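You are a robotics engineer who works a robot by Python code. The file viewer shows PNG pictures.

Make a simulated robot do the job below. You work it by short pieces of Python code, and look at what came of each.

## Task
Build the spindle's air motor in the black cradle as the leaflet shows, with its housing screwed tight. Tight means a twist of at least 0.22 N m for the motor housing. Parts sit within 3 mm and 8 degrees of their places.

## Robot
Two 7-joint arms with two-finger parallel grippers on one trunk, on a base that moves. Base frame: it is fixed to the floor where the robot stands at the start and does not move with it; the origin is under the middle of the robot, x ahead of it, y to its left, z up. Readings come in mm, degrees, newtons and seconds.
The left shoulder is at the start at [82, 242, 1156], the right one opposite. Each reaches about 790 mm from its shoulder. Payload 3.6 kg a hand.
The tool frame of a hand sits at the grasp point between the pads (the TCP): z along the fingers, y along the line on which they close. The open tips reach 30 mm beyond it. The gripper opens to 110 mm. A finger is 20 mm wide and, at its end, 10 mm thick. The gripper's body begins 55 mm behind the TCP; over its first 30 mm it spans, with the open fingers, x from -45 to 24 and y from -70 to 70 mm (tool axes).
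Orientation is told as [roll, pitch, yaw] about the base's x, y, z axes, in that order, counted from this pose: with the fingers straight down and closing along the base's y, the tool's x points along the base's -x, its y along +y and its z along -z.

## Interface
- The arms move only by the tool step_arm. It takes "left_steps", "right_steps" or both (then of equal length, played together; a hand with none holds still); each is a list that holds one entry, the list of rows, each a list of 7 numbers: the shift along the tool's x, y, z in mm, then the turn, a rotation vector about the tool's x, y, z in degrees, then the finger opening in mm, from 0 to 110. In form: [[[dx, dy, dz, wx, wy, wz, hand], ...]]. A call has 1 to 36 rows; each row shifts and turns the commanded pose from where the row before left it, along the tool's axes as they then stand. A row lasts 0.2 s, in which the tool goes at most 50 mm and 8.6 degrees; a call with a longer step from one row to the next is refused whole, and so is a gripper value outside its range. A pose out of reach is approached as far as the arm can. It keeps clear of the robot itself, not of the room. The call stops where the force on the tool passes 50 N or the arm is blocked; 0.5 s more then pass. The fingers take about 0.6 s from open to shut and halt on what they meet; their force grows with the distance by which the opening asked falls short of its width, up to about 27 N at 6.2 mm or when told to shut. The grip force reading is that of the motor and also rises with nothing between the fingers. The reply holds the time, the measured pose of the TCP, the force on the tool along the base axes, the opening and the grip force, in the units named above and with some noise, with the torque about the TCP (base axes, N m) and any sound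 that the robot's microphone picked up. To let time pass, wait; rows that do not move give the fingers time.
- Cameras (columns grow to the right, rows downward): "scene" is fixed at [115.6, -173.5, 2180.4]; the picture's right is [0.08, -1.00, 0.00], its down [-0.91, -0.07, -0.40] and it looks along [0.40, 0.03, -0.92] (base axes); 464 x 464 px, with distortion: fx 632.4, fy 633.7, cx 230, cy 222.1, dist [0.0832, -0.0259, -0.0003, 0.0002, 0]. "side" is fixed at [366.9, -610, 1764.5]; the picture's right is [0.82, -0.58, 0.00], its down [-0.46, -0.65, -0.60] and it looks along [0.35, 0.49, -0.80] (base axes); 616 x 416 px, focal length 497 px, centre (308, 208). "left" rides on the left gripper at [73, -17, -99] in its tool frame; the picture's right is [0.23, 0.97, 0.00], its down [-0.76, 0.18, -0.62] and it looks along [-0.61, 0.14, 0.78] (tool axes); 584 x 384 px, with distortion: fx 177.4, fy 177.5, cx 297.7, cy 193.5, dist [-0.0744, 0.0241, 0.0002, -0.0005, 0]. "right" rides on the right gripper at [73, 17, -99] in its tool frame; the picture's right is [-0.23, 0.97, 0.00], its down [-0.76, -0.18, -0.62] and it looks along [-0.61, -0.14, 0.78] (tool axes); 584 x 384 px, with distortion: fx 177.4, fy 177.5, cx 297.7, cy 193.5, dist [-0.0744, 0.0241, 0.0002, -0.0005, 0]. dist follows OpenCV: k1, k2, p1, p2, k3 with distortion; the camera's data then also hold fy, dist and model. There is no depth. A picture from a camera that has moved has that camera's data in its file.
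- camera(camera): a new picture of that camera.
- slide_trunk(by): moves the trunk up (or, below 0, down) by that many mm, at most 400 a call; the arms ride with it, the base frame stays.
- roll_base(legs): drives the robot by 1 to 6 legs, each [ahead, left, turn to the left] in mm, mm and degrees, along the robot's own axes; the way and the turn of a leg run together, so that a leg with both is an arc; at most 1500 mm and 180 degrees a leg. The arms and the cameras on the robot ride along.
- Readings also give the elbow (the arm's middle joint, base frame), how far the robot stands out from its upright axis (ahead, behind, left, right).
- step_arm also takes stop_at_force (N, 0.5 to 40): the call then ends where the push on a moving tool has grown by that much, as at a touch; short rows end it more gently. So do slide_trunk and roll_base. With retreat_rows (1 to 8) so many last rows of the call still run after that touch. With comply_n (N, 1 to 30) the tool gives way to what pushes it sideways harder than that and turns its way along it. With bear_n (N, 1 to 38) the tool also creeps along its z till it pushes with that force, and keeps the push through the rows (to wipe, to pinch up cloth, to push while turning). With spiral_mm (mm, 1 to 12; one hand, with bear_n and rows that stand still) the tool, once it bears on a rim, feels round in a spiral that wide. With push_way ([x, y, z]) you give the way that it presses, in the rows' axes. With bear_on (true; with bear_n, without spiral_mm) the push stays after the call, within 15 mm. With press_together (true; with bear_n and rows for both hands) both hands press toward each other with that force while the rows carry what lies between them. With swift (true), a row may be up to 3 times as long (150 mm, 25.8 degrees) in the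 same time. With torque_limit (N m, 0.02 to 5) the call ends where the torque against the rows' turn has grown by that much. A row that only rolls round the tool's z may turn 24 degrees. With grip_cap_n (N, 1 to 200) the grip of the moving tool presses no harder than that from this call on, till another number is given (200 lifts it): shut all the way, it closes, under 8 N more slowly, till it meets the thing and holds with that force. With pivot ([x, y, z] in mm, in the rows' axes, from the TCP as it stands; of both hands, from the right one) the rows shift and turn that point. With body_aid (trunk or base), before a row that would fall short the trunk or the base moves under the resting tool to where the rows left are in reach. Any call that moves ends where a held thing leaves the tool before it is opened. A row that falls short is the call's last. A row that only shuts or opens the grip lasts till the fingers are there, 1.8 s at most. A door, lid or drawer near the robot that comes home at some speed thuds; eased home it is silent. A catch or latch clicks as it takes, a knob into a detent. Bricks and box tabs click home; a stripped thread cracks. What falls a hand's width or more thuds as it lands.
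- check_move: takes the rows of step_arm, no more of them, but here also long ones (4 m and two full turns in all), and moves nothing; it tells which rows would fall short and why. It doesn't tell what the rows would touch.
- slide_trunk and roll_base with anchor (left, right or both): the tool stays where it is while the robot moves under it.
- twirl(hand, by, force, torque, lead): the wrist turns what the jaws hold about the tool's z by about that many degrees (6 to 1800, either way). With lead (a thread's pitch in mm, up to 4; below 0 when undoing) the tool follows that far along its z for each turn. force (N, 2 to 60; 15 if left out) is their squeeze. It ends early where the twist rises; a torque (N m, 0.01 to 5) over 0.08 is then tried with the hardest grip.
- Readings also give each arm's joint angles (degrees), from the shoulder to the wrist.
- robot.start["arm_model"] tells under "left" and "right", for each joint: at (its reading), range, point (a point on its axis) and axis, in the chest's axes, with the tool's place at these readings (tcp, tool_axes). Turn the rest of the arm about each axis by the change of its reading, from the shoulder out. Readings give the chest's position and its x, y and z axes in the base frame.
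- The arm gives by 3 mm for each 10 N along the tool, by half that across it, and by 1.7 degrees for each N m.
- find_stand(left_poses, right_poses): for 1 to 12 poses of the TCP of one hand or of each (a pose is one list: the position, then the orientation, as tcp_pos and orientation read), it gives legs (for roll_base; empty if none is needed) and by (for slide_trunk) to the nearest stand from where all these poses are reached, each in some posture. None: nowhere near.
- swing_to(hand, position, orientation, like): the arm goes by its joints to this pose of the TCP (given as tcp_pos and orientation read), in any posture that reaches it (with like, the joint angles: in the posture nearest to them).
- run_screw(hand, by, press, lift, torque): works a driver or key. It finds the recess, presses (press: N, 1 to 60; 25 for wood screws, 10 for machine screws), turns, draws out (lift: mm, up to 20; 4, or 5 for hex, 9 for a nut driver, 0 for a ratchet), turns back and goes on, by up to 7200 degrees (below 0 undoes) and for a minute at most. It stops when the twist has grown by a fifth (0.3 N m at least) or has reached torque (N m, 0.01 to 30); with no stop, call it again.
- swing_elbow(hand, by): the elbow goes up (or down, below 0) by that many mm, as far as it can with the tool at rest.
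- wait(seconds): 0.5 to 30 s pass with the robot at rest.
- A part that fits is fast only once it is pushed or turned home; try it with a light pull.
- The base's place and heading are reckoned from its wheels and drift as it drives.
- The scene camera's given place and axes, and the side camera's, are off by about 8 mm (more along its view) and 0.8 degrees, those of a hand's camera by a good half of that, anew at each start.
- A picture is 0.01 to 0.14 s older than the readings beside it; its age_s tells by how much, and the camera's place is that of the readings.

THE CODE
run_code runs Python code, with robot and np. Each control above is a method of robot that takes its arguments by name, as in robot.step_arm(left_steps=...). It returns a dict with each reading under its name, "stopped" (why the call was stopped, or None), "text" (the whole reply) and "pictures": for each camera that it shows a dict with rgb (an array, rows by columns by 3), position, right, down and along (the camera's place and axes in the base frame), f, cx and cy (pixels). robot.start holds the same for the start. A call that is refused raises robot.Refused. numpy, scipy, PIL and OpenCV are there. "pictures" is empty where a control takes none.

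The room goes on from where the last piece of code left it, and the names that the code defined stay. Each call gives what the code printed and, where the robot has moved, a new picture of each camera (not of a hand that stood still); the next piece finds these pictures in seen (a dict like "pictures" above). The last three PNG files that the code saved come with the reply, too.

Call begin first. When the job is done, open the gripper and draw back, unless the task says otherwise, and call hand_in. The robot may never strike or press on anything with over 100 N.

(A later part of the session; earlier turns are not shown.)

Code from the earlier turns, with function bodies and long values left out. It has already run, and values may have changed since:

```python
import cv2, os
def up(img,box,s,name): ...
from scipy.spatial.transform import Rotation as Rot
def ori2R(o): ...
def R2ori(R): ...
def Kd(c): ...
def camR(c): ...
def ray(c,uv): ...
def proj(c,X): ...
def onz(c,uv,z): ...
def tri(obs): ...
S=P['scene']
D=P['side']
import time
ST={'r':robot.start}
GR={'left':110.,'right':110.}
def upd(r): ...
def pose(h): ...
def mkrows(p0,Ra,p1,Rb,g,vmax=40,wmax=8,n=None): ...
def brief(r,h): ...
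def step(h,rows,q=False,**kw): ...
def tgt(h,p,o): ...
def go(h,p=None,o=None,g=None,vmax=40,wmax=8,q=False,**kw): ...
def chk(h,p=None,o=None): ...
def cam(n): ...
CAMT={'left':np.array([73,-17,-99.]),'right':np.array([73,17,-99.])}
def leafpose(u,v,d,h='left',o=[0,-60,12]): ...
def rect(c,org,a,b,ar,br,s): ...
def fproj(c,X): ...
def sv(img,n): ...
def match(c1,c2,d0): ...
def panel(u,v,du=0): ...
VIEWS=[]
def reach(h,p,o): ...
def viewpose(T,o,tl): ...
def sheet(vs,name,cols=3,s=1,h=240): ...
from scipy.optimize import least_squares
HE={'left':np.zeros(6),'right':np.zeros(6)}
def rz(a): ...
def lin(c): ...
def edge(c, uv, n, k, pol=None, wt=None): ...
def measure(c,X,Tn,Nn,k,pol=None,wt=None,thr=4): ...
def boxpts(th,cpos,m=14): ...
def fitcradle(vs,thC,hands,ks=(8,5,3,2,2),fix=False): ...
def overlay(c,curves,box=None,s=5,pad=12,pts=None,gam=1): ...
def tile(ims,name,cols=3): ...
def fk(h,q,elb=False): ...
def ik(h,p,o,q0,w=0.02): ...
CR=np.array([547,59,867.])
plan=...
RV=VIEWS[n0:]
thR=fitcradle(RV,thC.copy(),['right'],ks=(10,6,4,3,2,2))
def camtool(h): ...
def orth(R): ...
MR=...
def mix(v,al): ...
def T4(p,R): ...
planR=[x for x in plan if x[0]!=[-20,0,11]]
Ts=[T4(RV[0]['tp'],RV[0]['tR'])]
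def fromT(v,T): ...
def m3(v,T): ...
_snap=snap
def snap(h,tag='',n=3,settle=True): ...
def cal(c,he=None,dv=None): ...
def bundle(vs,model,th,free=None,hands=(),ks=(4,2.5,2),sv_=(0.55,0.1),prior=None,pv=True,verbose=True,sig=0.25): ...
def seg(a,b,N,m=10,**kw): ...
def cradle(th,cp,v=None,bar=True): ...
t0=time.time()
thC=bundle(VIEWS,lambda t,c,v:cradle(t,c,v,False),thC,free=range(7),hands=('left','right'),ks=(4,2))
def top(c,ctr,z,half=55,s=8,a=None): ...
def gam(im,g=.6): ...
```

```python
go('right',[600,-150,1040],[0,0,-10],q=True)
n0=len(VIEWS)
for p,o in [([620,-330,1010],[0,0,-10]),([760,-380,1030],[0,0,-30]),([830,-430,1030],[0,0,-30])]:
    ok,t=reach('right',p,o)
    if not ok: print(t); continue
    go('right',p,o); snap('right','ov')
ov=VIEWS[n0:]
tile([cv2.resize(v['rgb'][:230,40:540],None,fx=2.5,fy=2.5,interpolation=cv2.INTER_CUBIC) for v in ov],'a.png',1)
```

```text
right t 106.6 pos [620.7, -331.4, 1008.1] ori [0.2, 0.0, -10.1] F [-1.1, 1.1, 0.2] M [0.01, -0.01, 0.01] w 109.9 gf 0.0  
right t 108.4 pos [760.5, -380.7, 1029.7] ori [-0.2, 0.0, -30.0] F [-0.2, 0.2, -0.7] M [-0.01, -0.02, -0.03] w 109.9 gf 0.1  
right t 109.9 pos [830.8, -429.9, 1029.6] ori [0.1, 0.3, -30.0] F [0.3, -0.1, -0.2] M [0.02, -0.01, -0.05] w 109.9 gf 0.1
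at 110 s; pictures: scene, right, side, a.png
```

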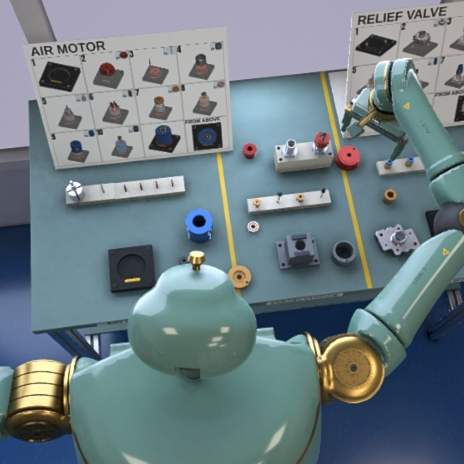

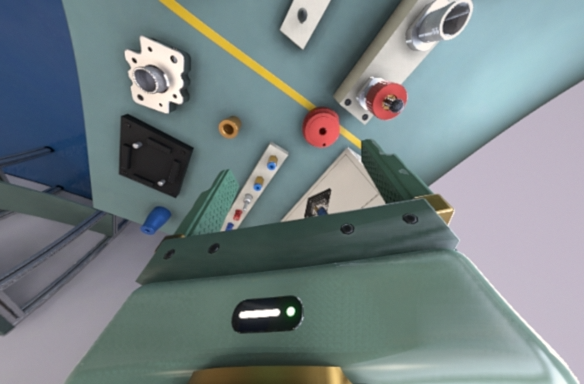

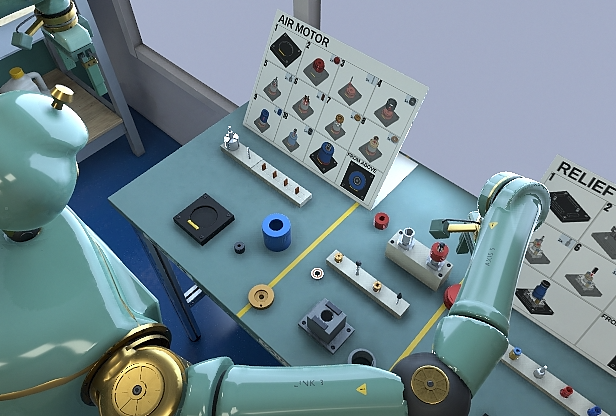

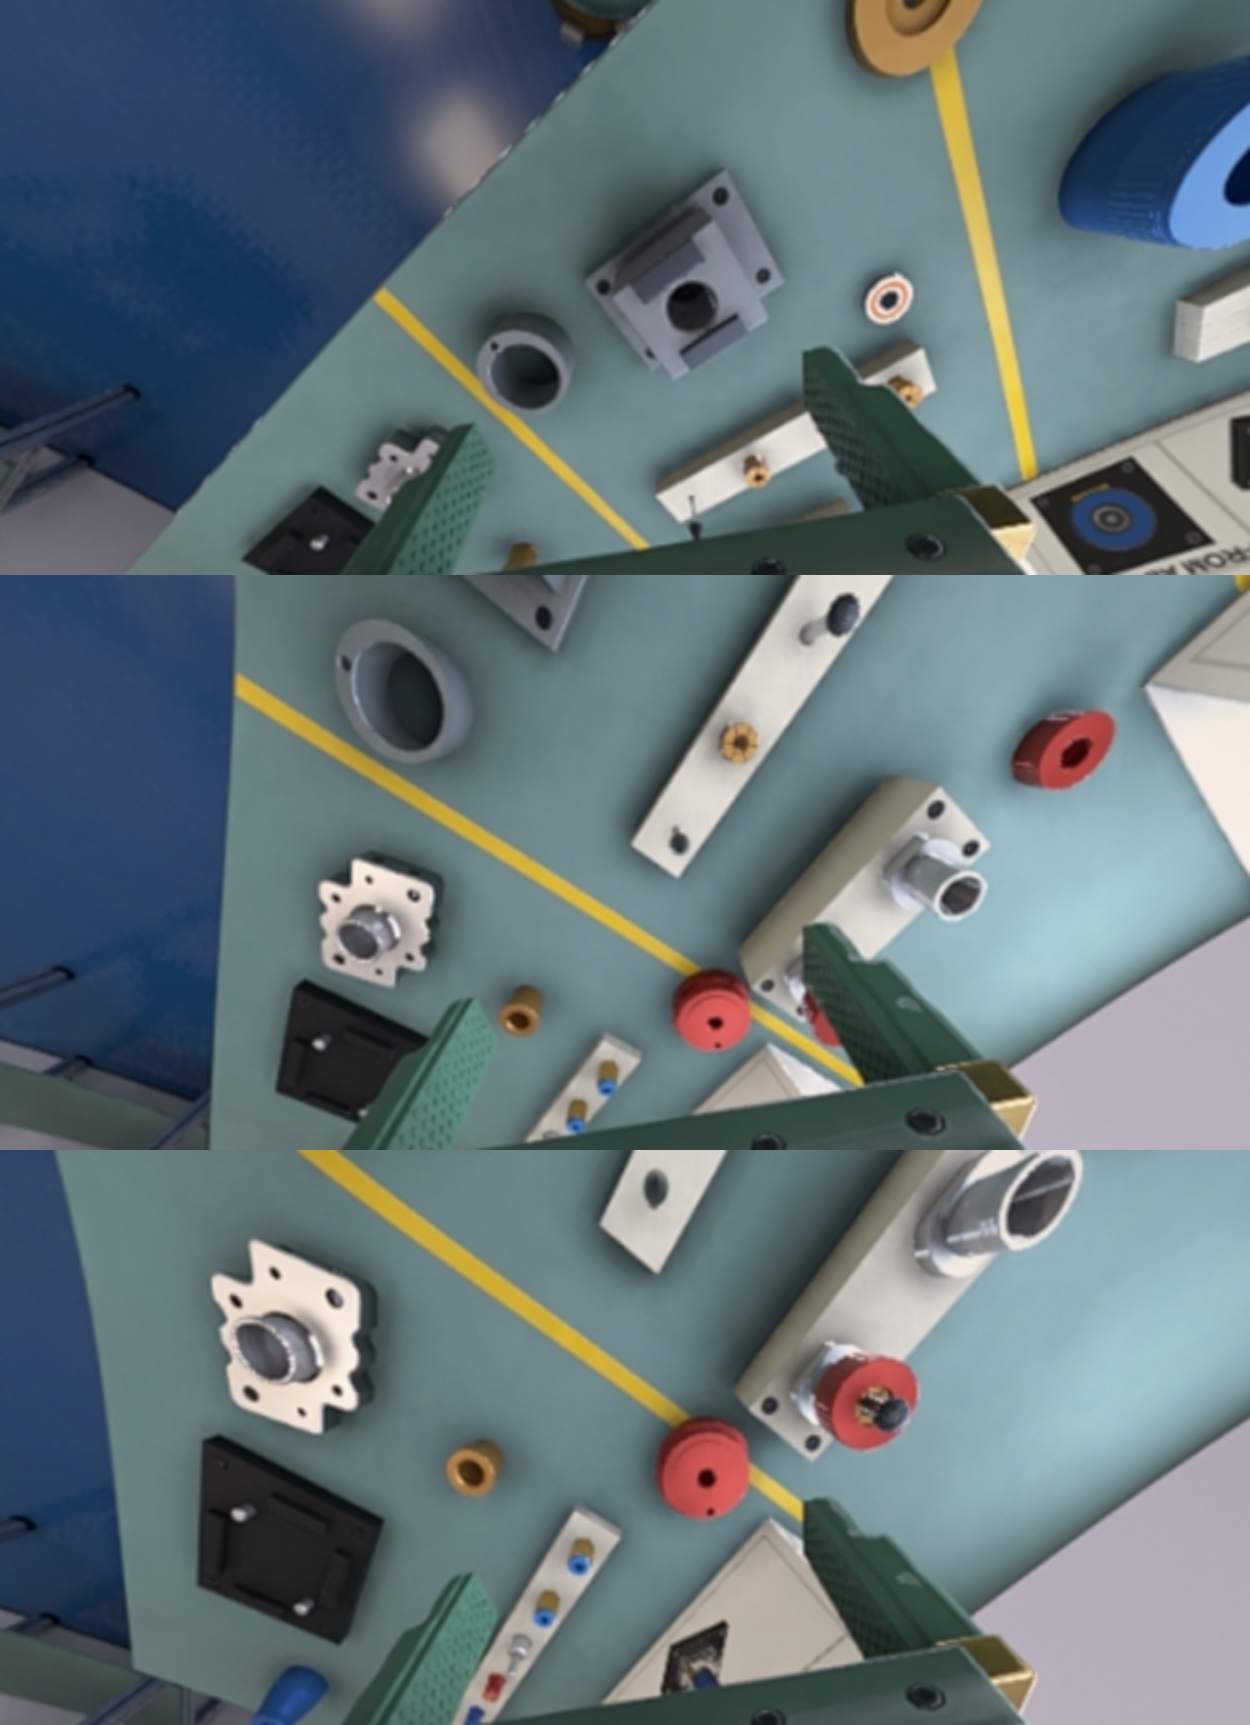

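```python
def pk(i,x,y): return (cal(ov[i]),(x/2.5+40-.3,(y-575*i)/2.5-.3))
for k,obs in {'redhole':[pk(1,716,1023),pk(2,707,1478)],'redpin':[pk(1,717,1046),pk(2,710,1512)],'leafcorner':[pk(1,770,1043),pk(2,771,1519)],'blockscrew':[pk(1,768,986),pk(2,770,1405)],'tube':[pk(1,960,895),pk(2,1040,1198)],'rack2corner':[pk(1,607,1035),pk(2,580,1507)],'cylpin':[pk(0,494,346),pk(1,346,663)],'cyl':[pk(0,521,371),pk(1,390,692)]}.items(): print(k,*tri(obs))
print('knob top',tri([pk(2,890,1412),(cal(ov[2]),(395.7,104.5))])[0] if 0 else [onz(cal(ov[2]),pk(2,890,1412)[1],z) for z in (940,960,980)])
print(onz(S,(323,137),960)+[-13,-20,0],onz(D,(441,247),960))
print('block corners',onz(cal(ov[2]),pk(2,737,1392)[1],851),onz(cal(ov[2]),pk(2,812,1459)[1],895))
tile([top(ov[2],(855,-410),880,110,4,0),top(ov[1],(855,-410),880,110,4,0)],'a.png',2)
```

```text
redhole [ 867.02 -409.35  877.75] [0.38515224795693814, 0.3851522479568418]
redpin [ 885.67 -421.83  874.94] [0.039599058903813614, 0.039599058903858834]
leafcorner [ 928.03 -397.95  851.52] [0.5449098393744711, 0.5449098393745856]
blockscrew [ 850.11 -361.83  905.06] [0.15168426825874043, 0.15168426825869208]
tube [ 844.99 -267.61  944.39] [0.15981238368656314, 0.15981238368653636]
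rack2corner [ 832.95 -485.43  854.43] [0.3511358514514436, 0.35113585145134474]
cylpin [ 602.75 -408.14  882.01] [0.11621445707586789, 0.11621445707609274]
cyl [ 621.   -403.06  881.95] [0.48201178610019885, 0.4820117861001499]
knob top [array([ 874.49, -328.59,  940.  ]), array([ 864.51, -333.58,  960.  ]), array([ 854.53, -338.57,  980.  ])]
[ 853.17 -340.76  960.  ] [ 868.2  -342.18  960.  ]
block corners [ 848.28 -368.65  851.  ] [ 890.7  -359.57  895.  ]
at 110 s; pictures: a.png
```

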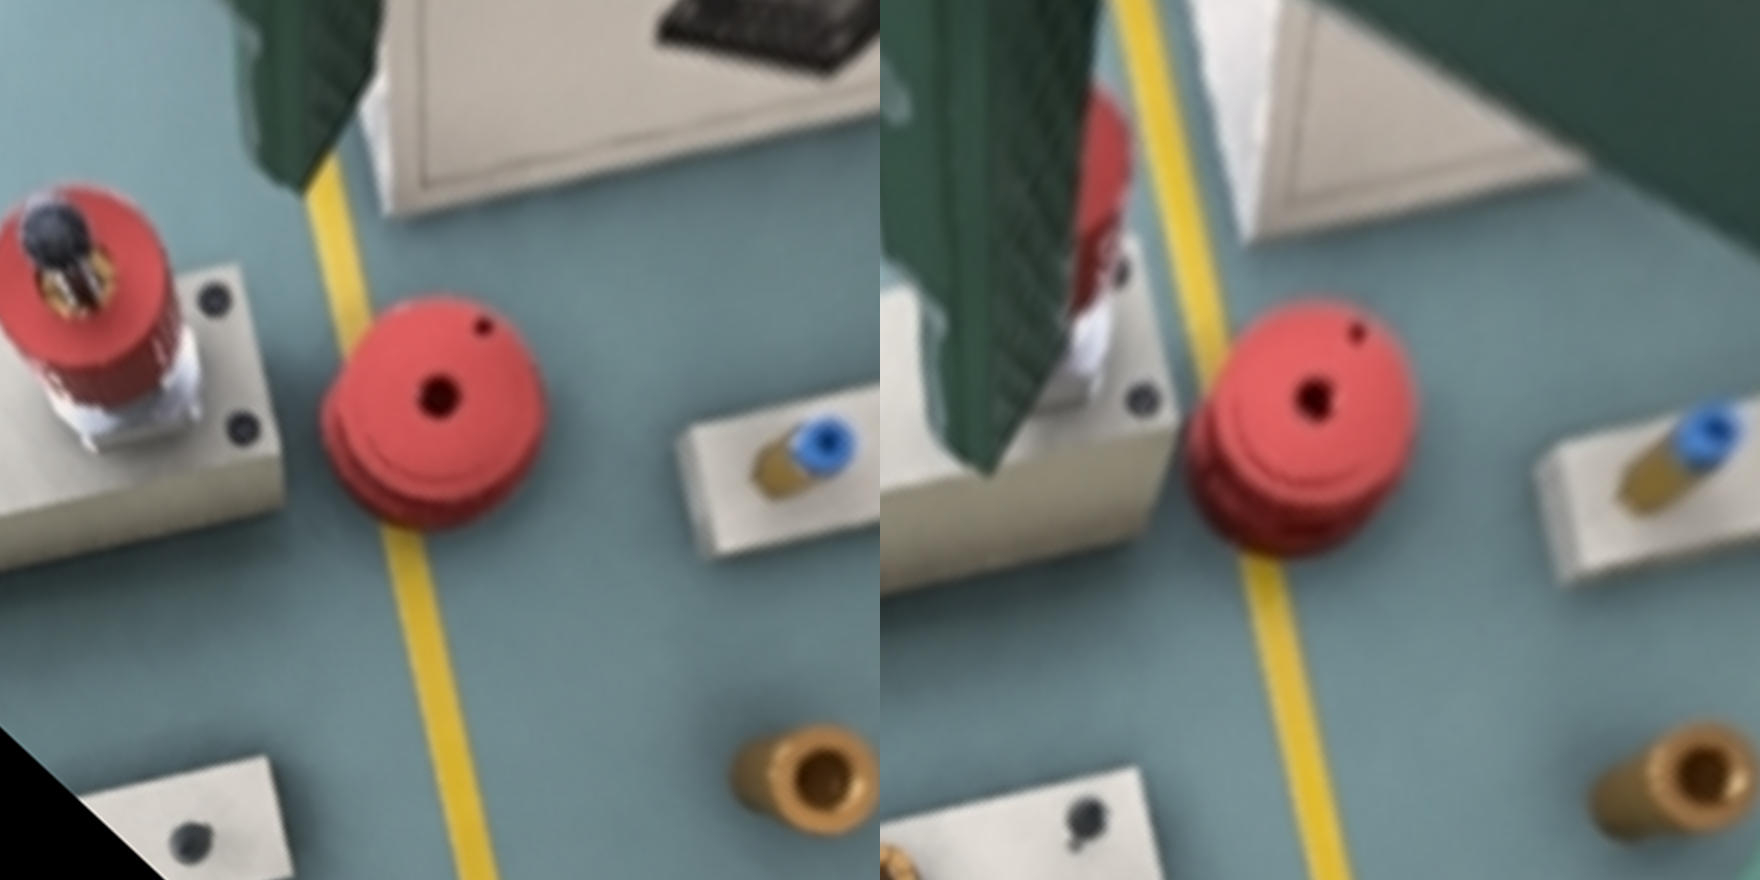

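```python
n0=len(VIEWS)
RP=np.array([867,-409.3,877])
for yaw,p in [(-90,[850,-425,1025]),(-140,[850,-425,1025]),(-200,[850,-410,1025]),(-259,[860,-400,1025])]:
    ok,t=reach('right',p,[0,0,yaw])
    if not ok: print(yaw,t); break
    go('right',p,[0,0,yaw]); snap('right','red'); print(ST['r']['right_joint angles'])
rv=VIEWS[n0:]
tile([top(v,RP,877,50,7,0) for v in rv],'a.png',2)
```

```text
right t 112.3 pos [849.2, -426.3, 1025.8] ori [-0.2, 0.3, -90.3] F [0.0, -0.1, 0.3] M [-0.01, 0.01, 0.01] w 109.9 gf 0.0  
[106.1, 49.0, -89.6, 64.5, -128.5, 118.7, -103.2]
right t 114.6 pos [849.8, -424.5, 1024.8] ori [0.0, -0.2, -140.1] F [0.4, 0.3, 0.0] M [-0.02, 0.01, 0.01] w 109.9 gf 0.1  
[104.0, 48.7, -84.0, 64.5, -134.5, 123.4, -56.0]
right t 117.0 pos [849.3, -410.0, 1025.0] ori [0.2, -0.2, 159.7] F [-0.3, 0.7, -0.3] M [0.03, 0.0, -0.02] w 109.9 gf 0.0  
[99.6, 47.1, -75.9, 65.7, -142.0, 128.3, 3.2]
right t 119.6 pos [860.2, -399.6, 1023.8] ori [-0.4, 0.3, 100.9] F [-0.3, -0.7, 0.6] M [0.0, 0.01, 0.01] w 109.9 gf 0.1  
[99.2, 44.5, -75.5, 62.4, -142.7, 127.2, 62.0]
at 120 s; pictures: scene, right, side, a.png
```

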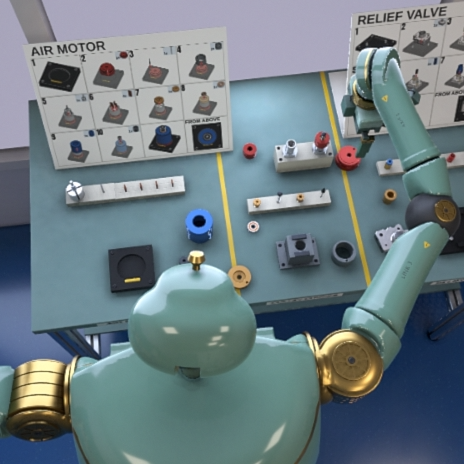

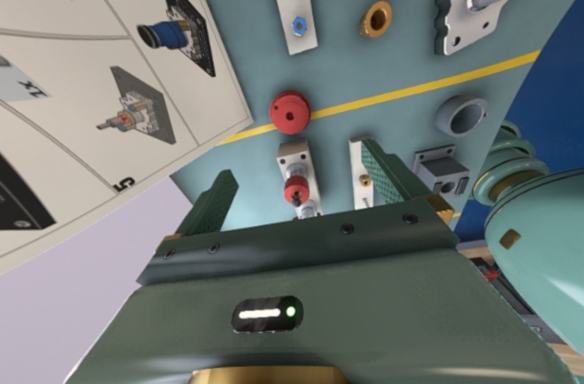

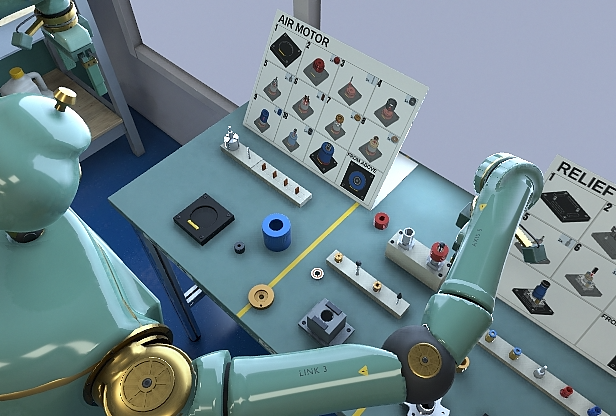

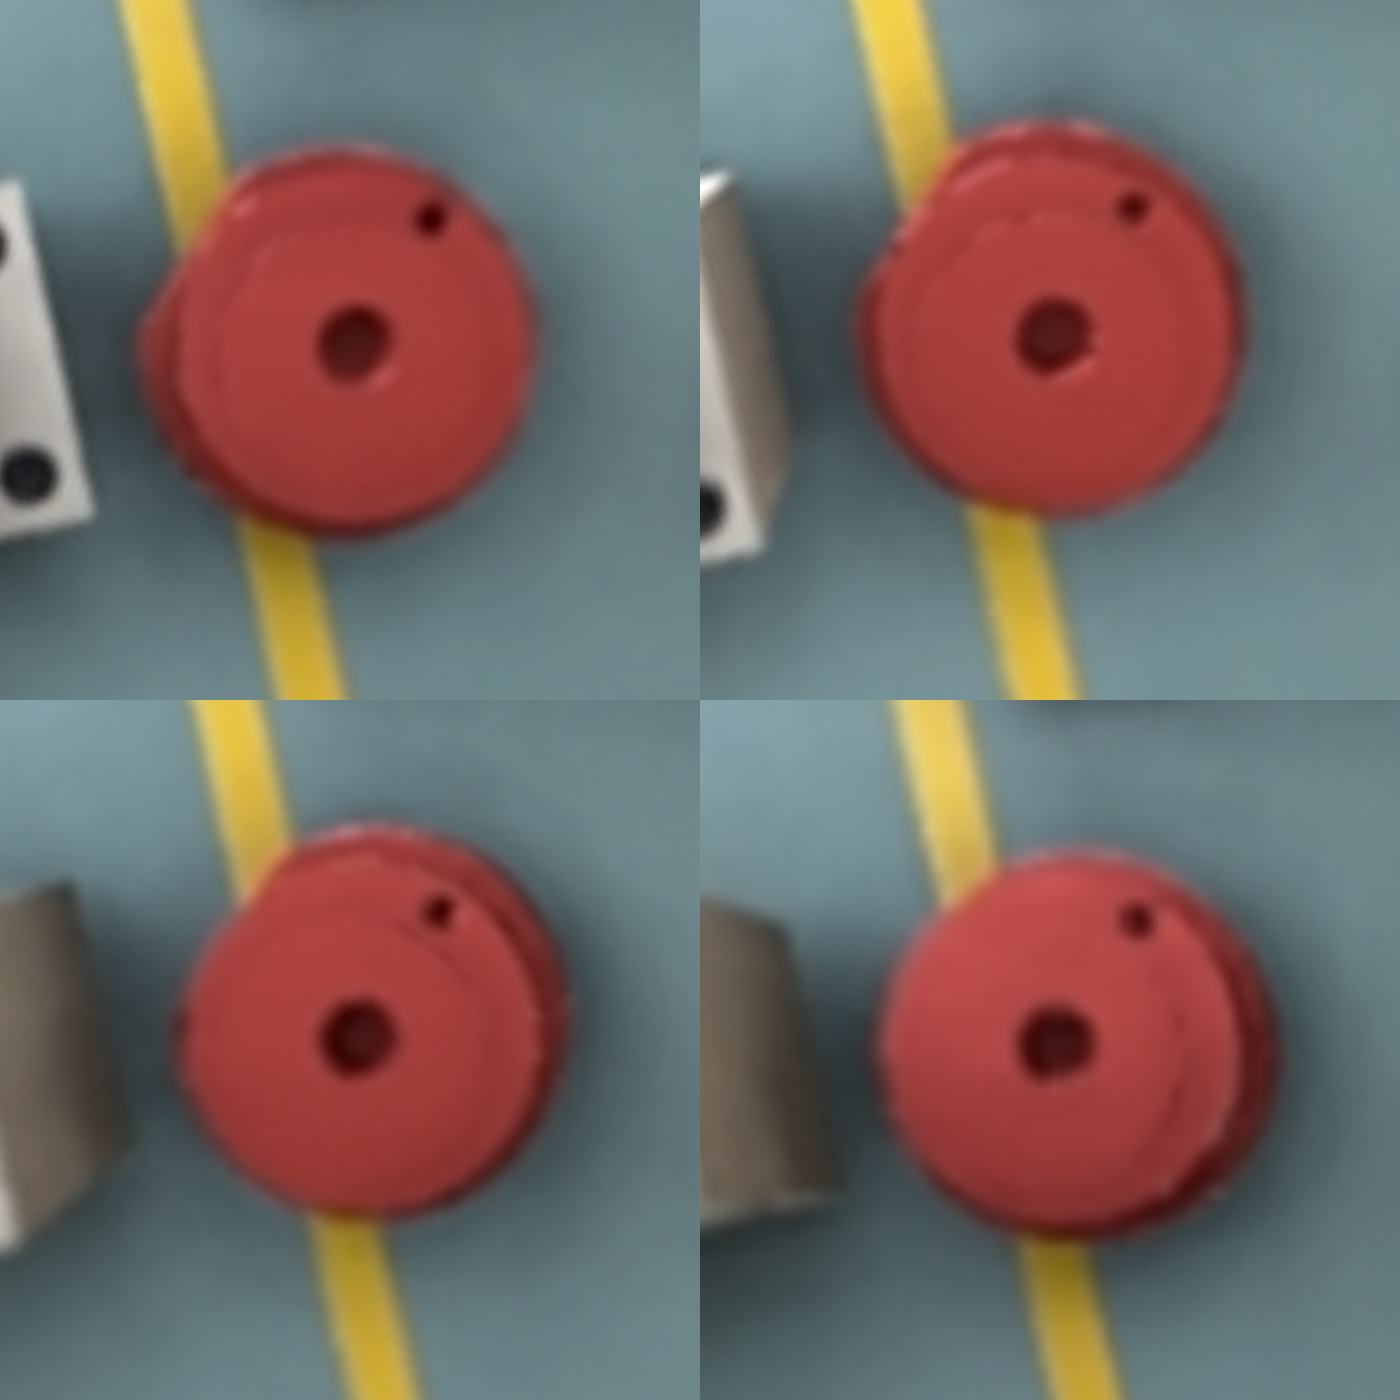

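```python
print('knob',tri([(cal(rv[3]),(298.5,200)),pk(2,890,1412)]))
go('right',[872,-428,965],[0,0,101],g=76,vmax=20)
v=snap('right','red'); rv.append(v)
def fingers(v,w=None):
    w=v['w'] if w is None else w; out=[]
    for sg in (1,-1):
        pts=[[x,sg*w/2,30] for x in np.linspace(-10,10,11)]+[[10,sg*(w/2+t),30] for t in np.linspace(0,10,6)]+[[s*10,sg*w/2,z] for z in np.linspace(-20,30,20) for s in (1,-1)]
        out.append(v['tp']+np.array(pts)@v['tR'].T)
    return out
def calt(v):
    # camera relative to the tool reading (rigid mount)
    d=dict(v); d['npos']=v['tp']+v['tR']@CAMT[v['hand']]; d['nR']=v['tR']@MR[v['hand']]; d['dv']=np.zeros(6); return cal(d)
sv(overlay(calt(v),fingers(v),box=(200,50,400,240),s=6,gam=.7),'a.png')
sv(top(v,RP,877,45,9,0),'b.png')
```

```text
knob (array([ 858.94, -336.66,  968.36]), [1.5016745738963206, 1.5016745738963384])
right t 121.3 pos [872.2, -427.5, 965.7] ori [0.5, 0.1, 101.1] F [0.2, -0.5, 0.3] M [0.0, -0.01, 0.05] w 76.1 gf 0.1
at 122 s; pictures: scene, right, side, a.png, b.png
```

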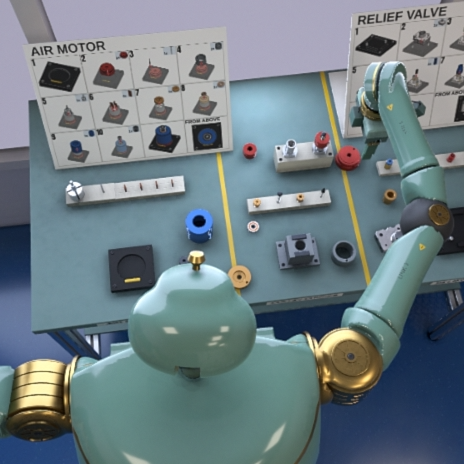

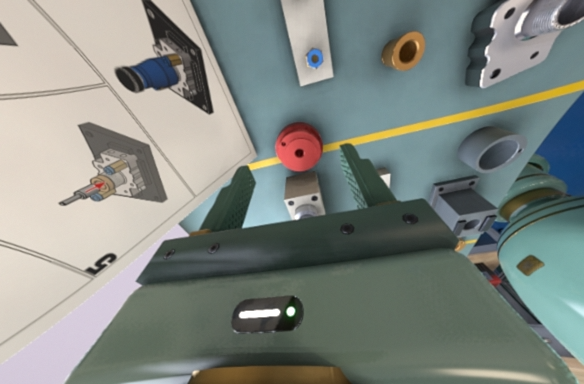

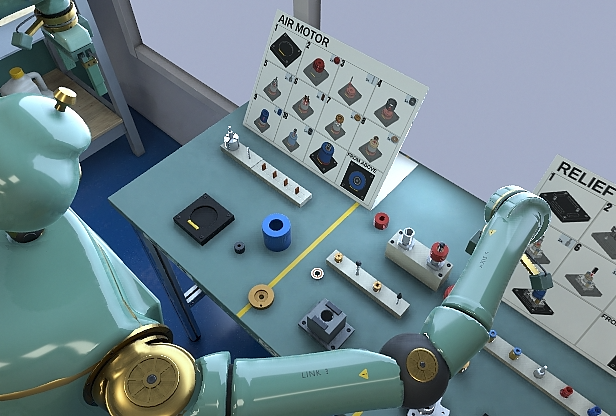

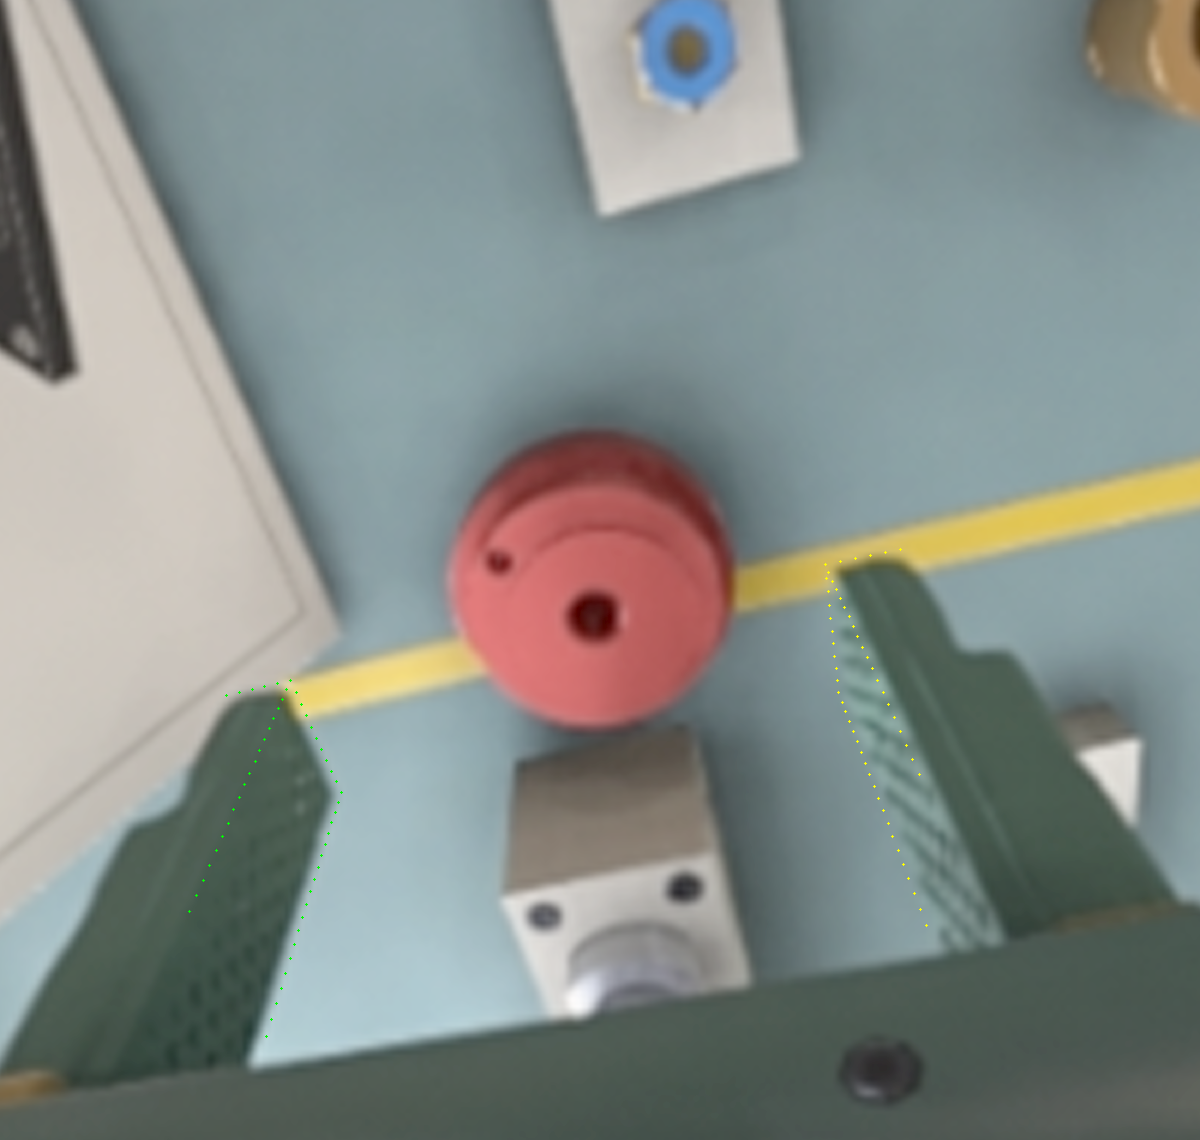

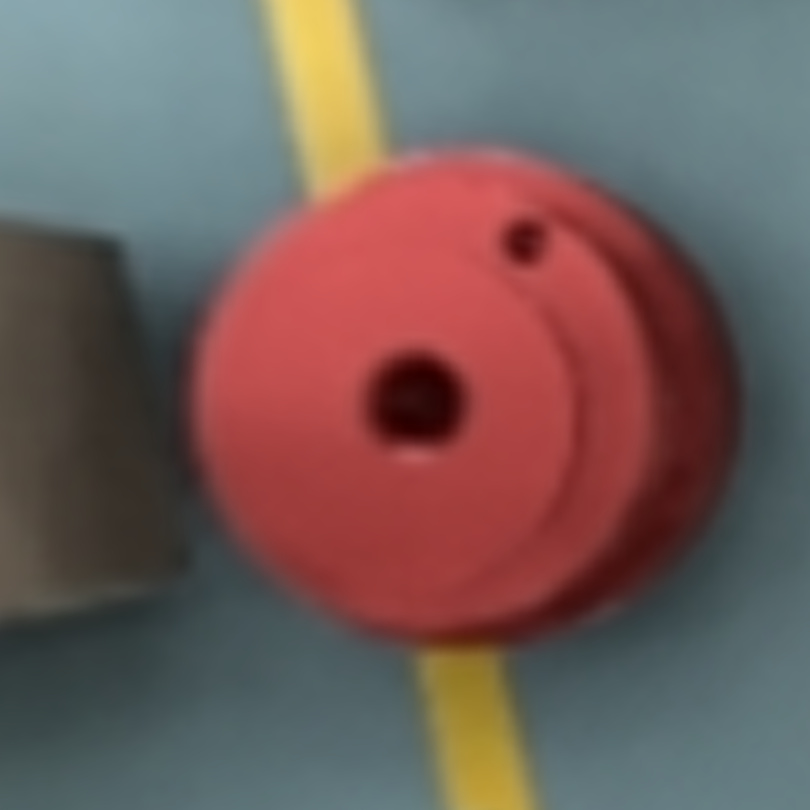

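```python
def circ(c,r,m=36,a0=0,a1=360,inward=False,**kw):
    a=np.radians(a0+(a1-a0)*(np.arange(m)+.5)/m); N=np.c_[np.cos(a),np.sin(a),0*a]
    return dict(X=np.array(c,float)+r*N,T=np.c_[-N[:,1],N[:,0],0*a],N=N,**kw)
def hitcyl(cp,X,sol,t0,t1):
    d=X-cp; out=np.zeros(len(X),bool)
    for (x,y,r,z0,z1) in sol:
        ta=(z1-cp[2])/d[:,2];tb=(z0-cp[2])/d[:,2]; lo=np.maximum(np.minimum(ta,tb),t0);hi=np.minimum(np.maximum(ta,tb),t1)
        e=np.array([x,y])-cp[:2]; t=np.clip((d[:,:2]@e)/(d[:,:2]**2).sum(1),lo,hi)
        out|=(lo<hi)&(np.linalg.norm(d[:,:2]*t[:,None]-e,axis=1)<r)
    return out
def hitfing(v,cp,X,t1=1.0,mg=1.5):
    if 'hand' not in v: return np.zeros(len(X),bool)
    R=v['tR']; tp=v['tp']+v.get('dv',np.zeros(6))[:3]; o=R.T@(cp-tp); d=(X-cp)@R; w=v['w']/2; out=np.zeros(len(X),bool)
    B=[([-10-mg,w-mg+1,-60],[10+mg,w+11+mg,30+mg]),([-10-mg,-w-11-mg,-60],[10+mg,-w+mg-1,30+mg]),([-10-mg,w,-60],[10+mg,w+20,12]),([-10-mg,-w-20,-60],[10+mg,-w,12]),([-45,-72,-100],[22,72,-52])]
    for a,b in B:
        with np.errstate(all='ignore'): ta=(np.array(a)-o)/d;tb=(np.array(b)-o)/d
        out|=np.maximum(np.minimum(ta,tb).max(1),0)<np.minimum(np.maximum(ta,tb).min(1),t1)
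    return out
class Lazy(dict):
    # visibility computed only when asked
    def __contains__(s,k): return k=='vis' or dict.__contains__(s,k)
    def __missing__(s,k):
        if k!='vis': raise KeyError(k)
        v,cp,sol=s['ctx']; X=s['X']+s['N']*s.get('mg',0.7)
        vis=~hitfing(v,cp,s['X'],2 if s.get('sil') else 1)&~hitcyl(cp,X if s.get('sil') else s['X']+[0,0,0.4]+s['N']*s.get('mg',0),sol,0,3 if s.get('sil') else 0.9999)
        if 'mask' in s.keys(): vis&=s['mask']
        return vis
def ctx(F,v,cp,sol): return [Lazy(f,ctx=(v,cp,sol)) for f in F]
def dirv(a): return np.array([np.cos(np.radians(a)),np.sin(np.radians(a)),0])
REDW=[-.8,.4,.4]
def redm(th,cp,v):
    x,y,z,a,rf,hf,rt,ht,hb,rh,rp,rph,rb,eb=th[:14]; o=np.array([x,y,z]); u=dirv(a); Z=np.array([0,0,1.]); ob=o-u*eb
    sol=[(x,y,rf,z,z+hf),(x,y,rt,z,z+ht),(ob[0],ob[1],rb,z,z+hb)]
    F=[circ(o+Z*hb,rh,16,pol=1,thr=8),circ(o+Z*ht+u*rp,rph,10,pol=1,thr=6,k=2.5),
       circ(o,rf,30,a+125,a+415,wt=REDW,sil=1,thr=8,w=.5),circ(o+Z*hf,rf,30,a+125,a+415,wt=REDW,sil=1,thr=8),circ(o+Z*ht,rt,36,wt=REDW,sil=1,thr=8)]
    return ctx(F,v,cp,sol)
thRed=np.array([867.3,-410.3,851,-31,29.5,10,25.5,24,26,5,21.5,2.3,20,2.5])
rv2=ov[1:]+rv
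thRed=bundle(rv2,redm,thRed,free=[0,1,3,4,5,6,7,8,9,10,11],ks=(3,2,1.5))
def show(vs,model,th,name,cols=3,s=8,g=.8,allpts=False):
    ims=[]
    for v in vs:
        c=cal(v); F=model(th,c['position'],v); cur=[f['X'][f['vis']] if ('vis' in f and not allpts) else f['X'] for f in F]
        ims.append(overlay(c,[x for x in cur if len(x)],s=s,pad=8,gam=g))
    tile(ims,name,cols)
show(rv2[1:],redm,thRed,'a.png',s=10)
```

```text
th [ 868.15 -410.07  851.    -32.1    29.39   10.96   26.1    21.08   22.8     5.32   21.43    2.19   20.      2.5 ] 
 +- [0.24 0.24 0.21 0.09 0.61 0.1  0.48 0.46 0.04 0.09 0.05]
med|res| px [(0.12, 62), (0.13, 65), (0.11, 69), (0.16, 69), (0.11, 72), (0.12, 74), (0.15, 70)]
at 122 s; pictures: a.png
```

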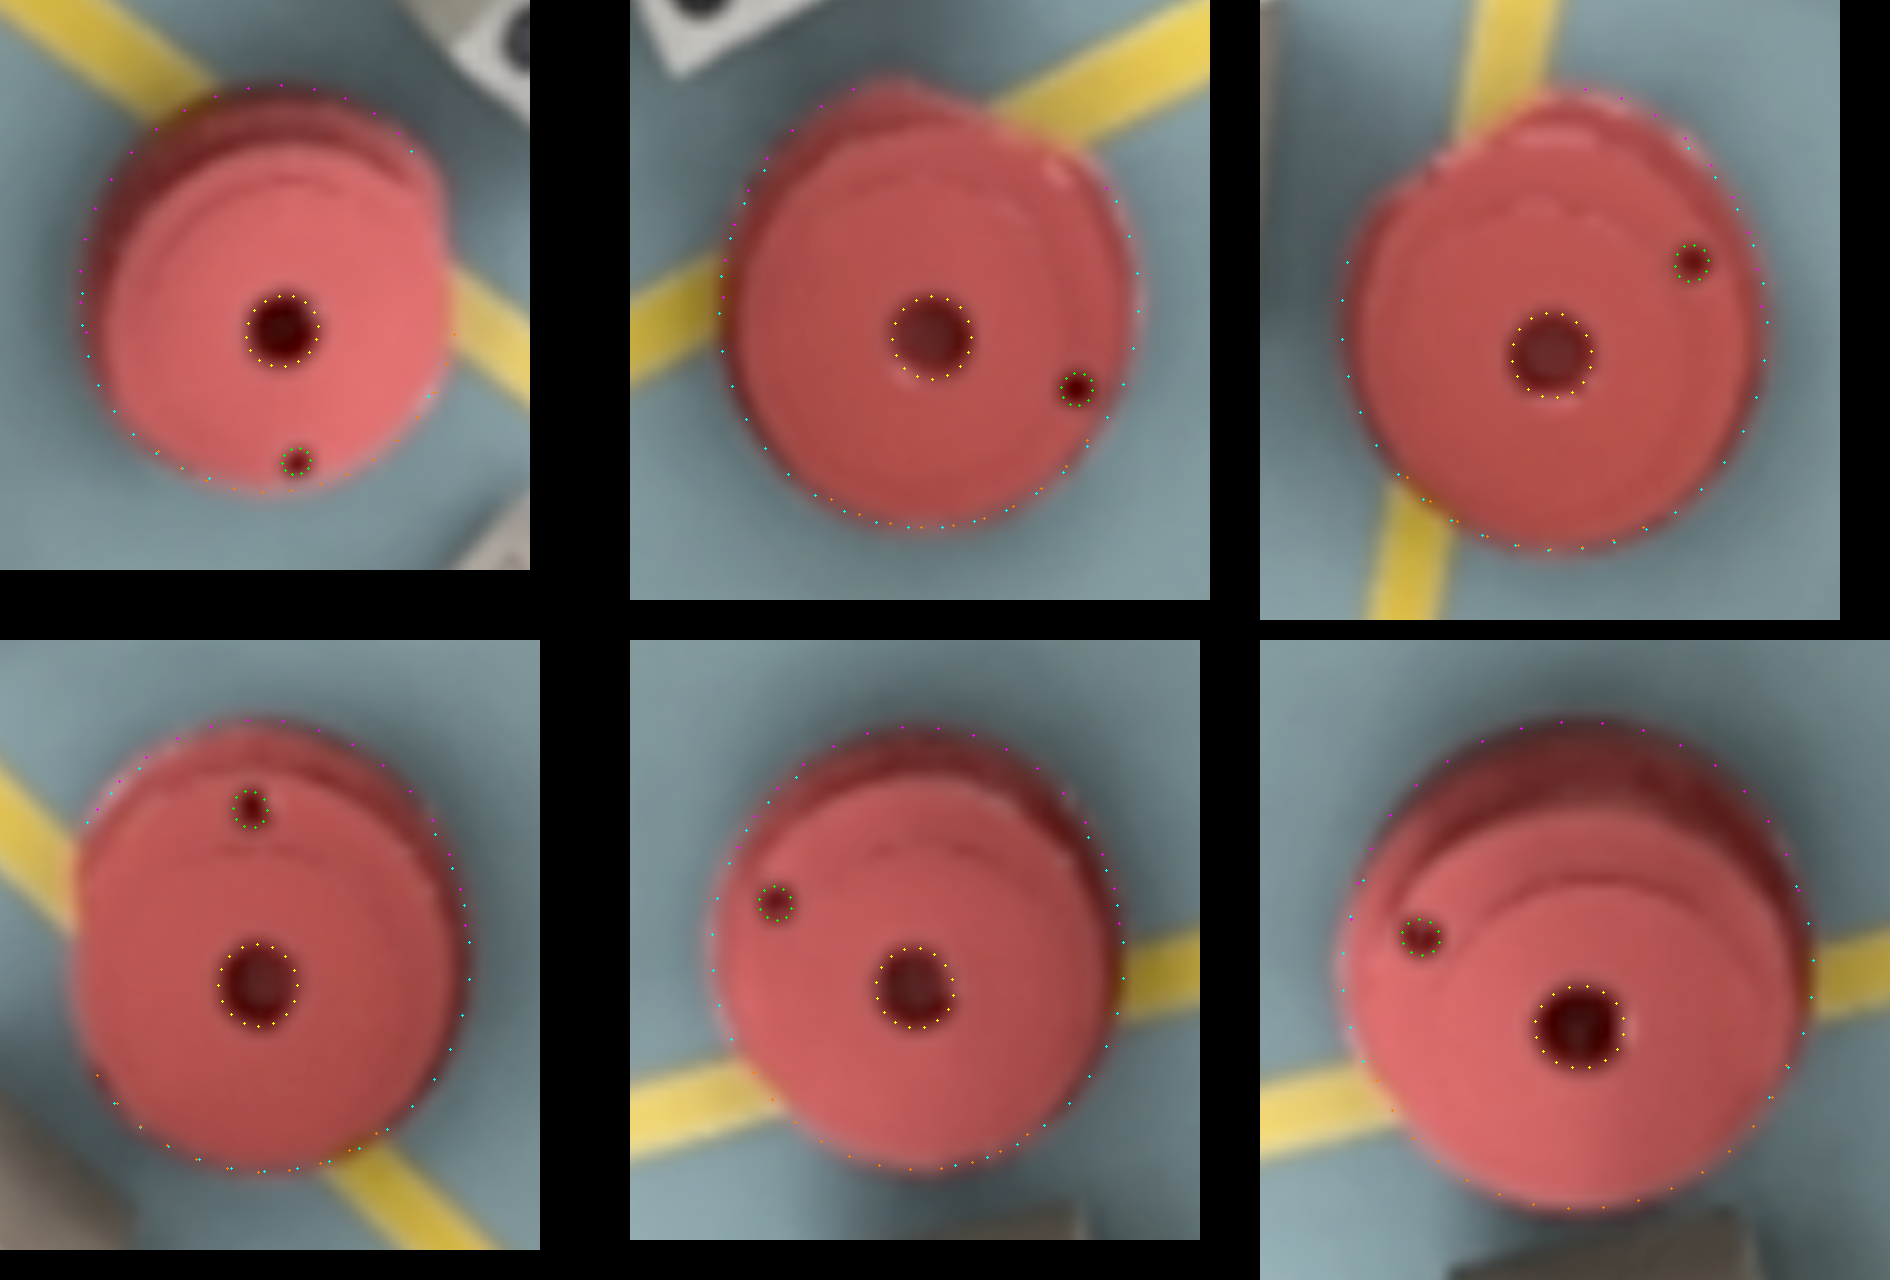

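```python
def avgpose(h):
    v=snap(h,'p',n=1); VIEWS.pop()
    return v['npos']-v['tR']@CAMT[h],v['tR'],v
def goa(h,p,o=None,g=None,vmax=20,q=False,**kw):
    # move, starting from the averaged pose estimate
    p0,Ra,v=avgpose(h); Rb=Ra if o is None else ori2R(o)
    return step(h,mkrows(p0,Ra,np.array(p,float),Rb,GR[h] if g is None else g,vmax),q=q,**kw)
goa('right',[868.1,-410.1,925],[0,0,101],g=70,stop_at_force=6)
goa('right',[868.1,-410.1,894],[0,0,101],stop_at_force=5)
v=snap('right','redg'); th=bundle([v],redm,thRed,free=[],ks=(3,2),sv_=(1,.1)); print(v['dv'],'true tcp',v['tp']+v['dv'][:3]+(v['npos']-v['tR']@CAMT['right']-v['tp']))
show([v],redm,thRed,'a.png',1,s=10)
```

```text
right t 124.5 pos [867.9, -410.2, 924.6] ori [-0.1, 0.2, 101.2] F [-0.1, 0.1, 0.9] M [0.0, 0.01, 0.01] w 70.2 gf 0.2  
right t 126.8 pos [867.9, -410.0, 894.9] ori [-0.1, 0.0, 100.8] F [0.5, 0.4, 0.1] M [0.0, -0.01, 0.0] w 70.2 gf 0.1  
th [ 868.15 -410.07  851.    -32.1    29.39   10.96   26.1    21.08   22.8     5.32   21.43    2.19   20.      2.5 ] 
 +- []
med|res| px [(0.25, 70)]
[ 0.43 -0.24 -1.85  0.03 -0.04  0.01] true tcp [ 867.43 -410.28  892.67]
at 127 s; pictures: scene, right, side, a.png
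```

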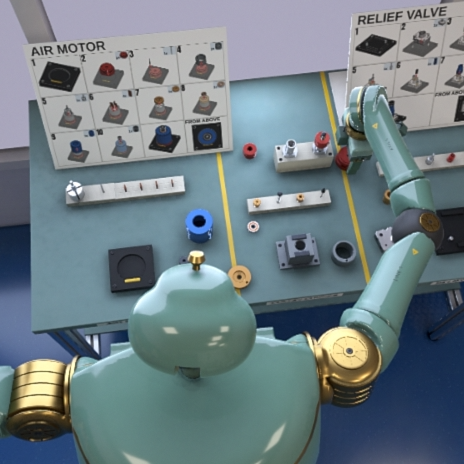

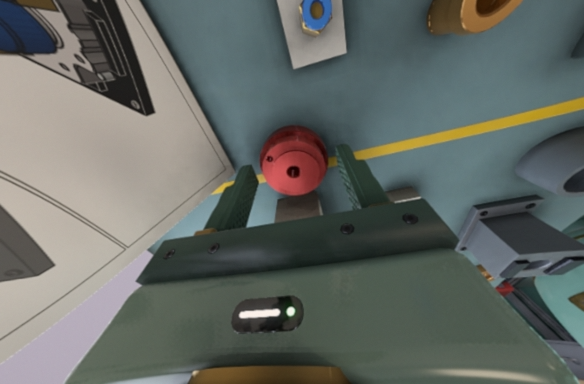

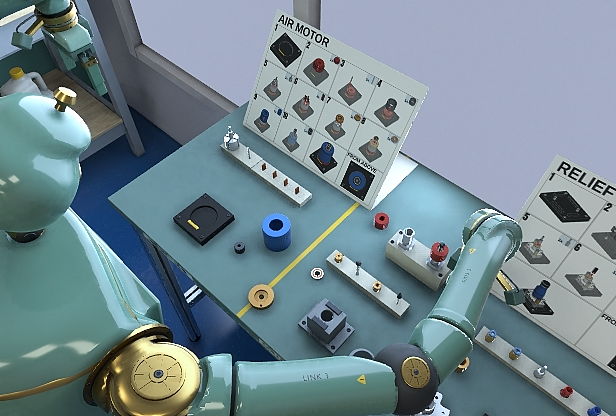

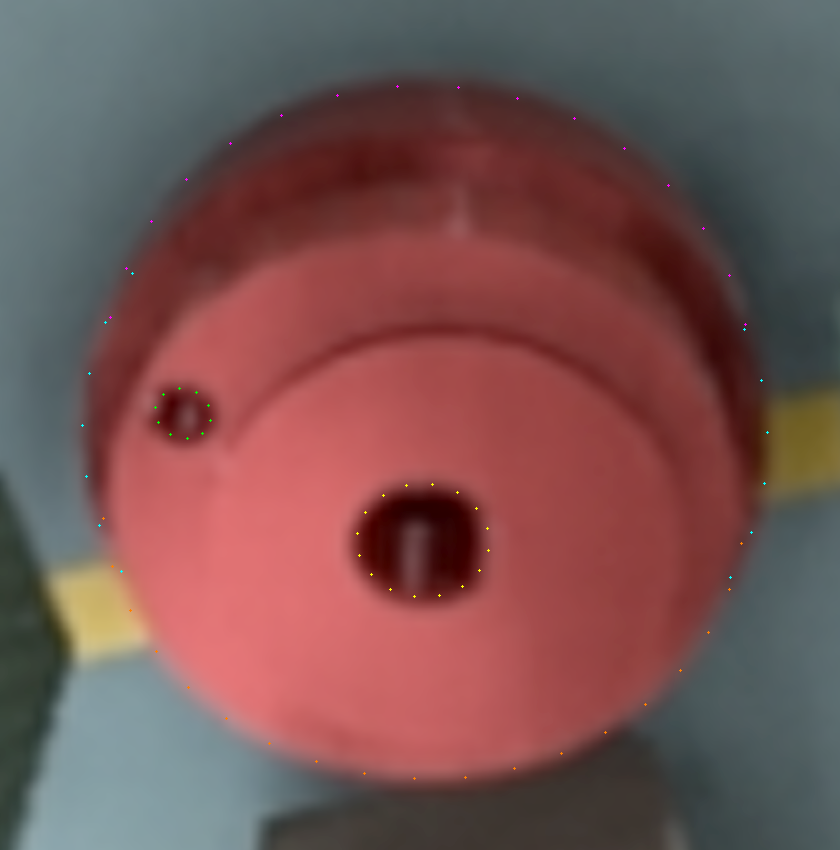

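```python
v.pop('dv'); rv2.append(v)
thRed=bundle(rv2,redm,thRed,free=[0,1,3,4,5,6,7,8,9,10,11],ks=(2.5,1.5)); print(v['dv'])
def grip(h,g,n=1,**kw): return step(h,[[0,0,0,0,0,0,g]]*n,**kw)
def rel(h,d,yaw=0,g=None,vmax=20,**kw):
    p0,Ra=pose(h); return step(h,mkrows(p0,Ra,p0+np.array(d,float),rz(yaw)@Ra,GR[h] if g is None else g,vmax),**kw)
grip('right',56)
grip('right',0,2,grip_cap_n=25)
v1=snap('right','redg')
rel('right',[0,0,15],vmax=8)
v2=snap('right','redh'); print(ST['r']['right_mean force'])
tile([overlay(cal(x),[],box=(230,100,360,220),s=6) for x in (v,v1,v2)],'a.png')
```

```text
th [ 868.05 -410.09  851.    -32.13   29.3    11.82   25.97   22.09   23.96    5.32   21.28    2.27   20.      2.5 ] 
 +- [0.22 0.22 0.2  0.08 0.48 0.09 0.37 0.36 0.04 0.07 0.04]
med|res| px [(0.16, 62), (0.15, 65), (0.13, 69), (0.16, 67), (0.13, 72), (0.11, 72), (0.12, 70), (0.18, 70)]
[ 0.34 -0.13 -1.13  0.01 -0.04  0.01]
right t 127.8 pos [866.8, -409.0, 894.9] ori [-0.1, 0.0, 100.8] F [-0.4, 0.1, 0.1] M [0.02, 0.03, -0.03] w 56.0 gf 0.1   left_mean force=[0.0, 0.02, -0.22] right_mean force=[0.17, 0.05, 0.43]
right t 128.6 pos [866.2, -409.3, 894.9] ori [-0.1, 0.0, 100.8] F [-0.4, 0.4, 1.7] M [-0.05, -0.02, -0.01] w 50.2 gf 26.8   left_mean force=[-0.3, 0.01, -0.04] right_mean force=[-0.09, 0.36, 0.94]
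right t 129.9 pos [867.8, -410.7, 908.8] ori [-0.1, 0.0, 100.8] F [-0.4, 0.4, -2.0] M [0.01, 0.04, -0.01] w 50.2 gf 27.2  
[-0.47, -0.31, -1.85]
at 130 s; pictures: scene, right, side
```

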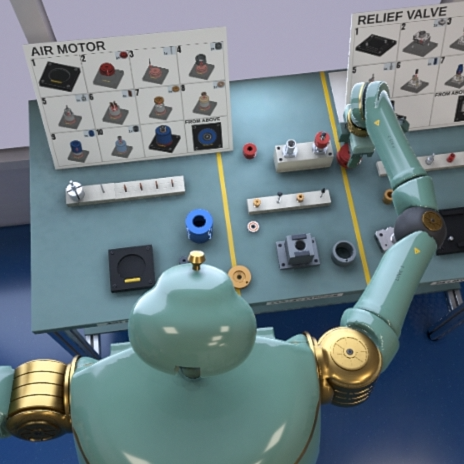

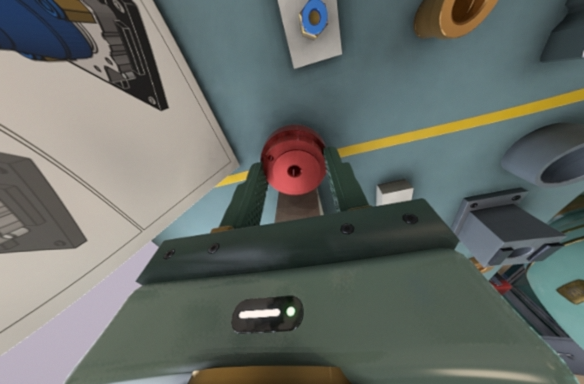

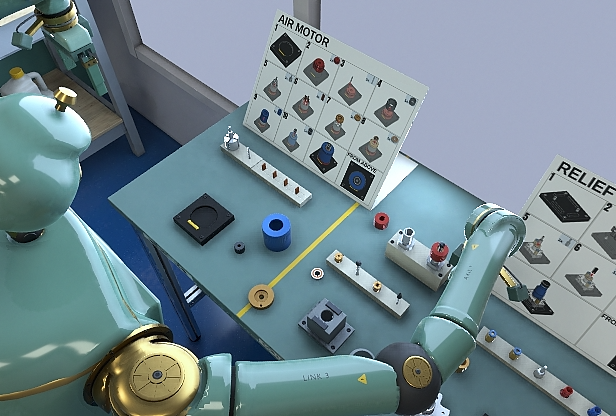

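```python
go('right',[868,-415,1030],[0,0,101],vmax=20,q=True)
for p,y in [([750,-300,1030],160),([620,-100,1020],-150),([546.6,59.3,990],-124.4)]:
    ok,t=reach('right',p,[0,0,y])
    if not ok: print(t); break
    go('right',p,[0,0,y],vmax=30)
else:
    goa('right',[546.6,59.3,935],[0,0,-124.4])
v=snap('right','redh')
print(ST['r']['right_joint angles'])
sv(overlay(cal(v),[],box=(190,60,400,220),s=6,gam=.7),'v1.png')
```

```text
right t 134.3 pos [750.3, -300.3, 1029.6] ori [0.1, 0.0, 160.0] F [0.7, 0.1, -1.7] M [0.03, -0.05, -0.01] w 50.2 gf 26.2  
right t 136.3 pos [617.4, -96.8, 1023.4] ori [-0.1, 0.1, -150.0] F [-0.4, -0.7, -1.5] M [0.03, 0.03, 0.0] w 50.2 gf 26.6  
right t 138.1 pos [548.5, 56.0, 986.3] ori [-0.4, 0.0, -124.1] F [1.0, -0.3, -1.7] M [0.01, 0.01, 0.02] w 50.2 gf 27.2  
right t 139.6 pos [545.5, 59.5, 935.7] ori [0.4, -0.1, -124.6] F [0.6, -0.1, -1.2] M [0.01, 0.01, 0.0] w 50.2 gf 27.0  
[93.5, -9.3, -88.7, 86.1, -133.6, 112.6, 14.1]
at 140 s; pictures: scene, right, side, v1.png
```

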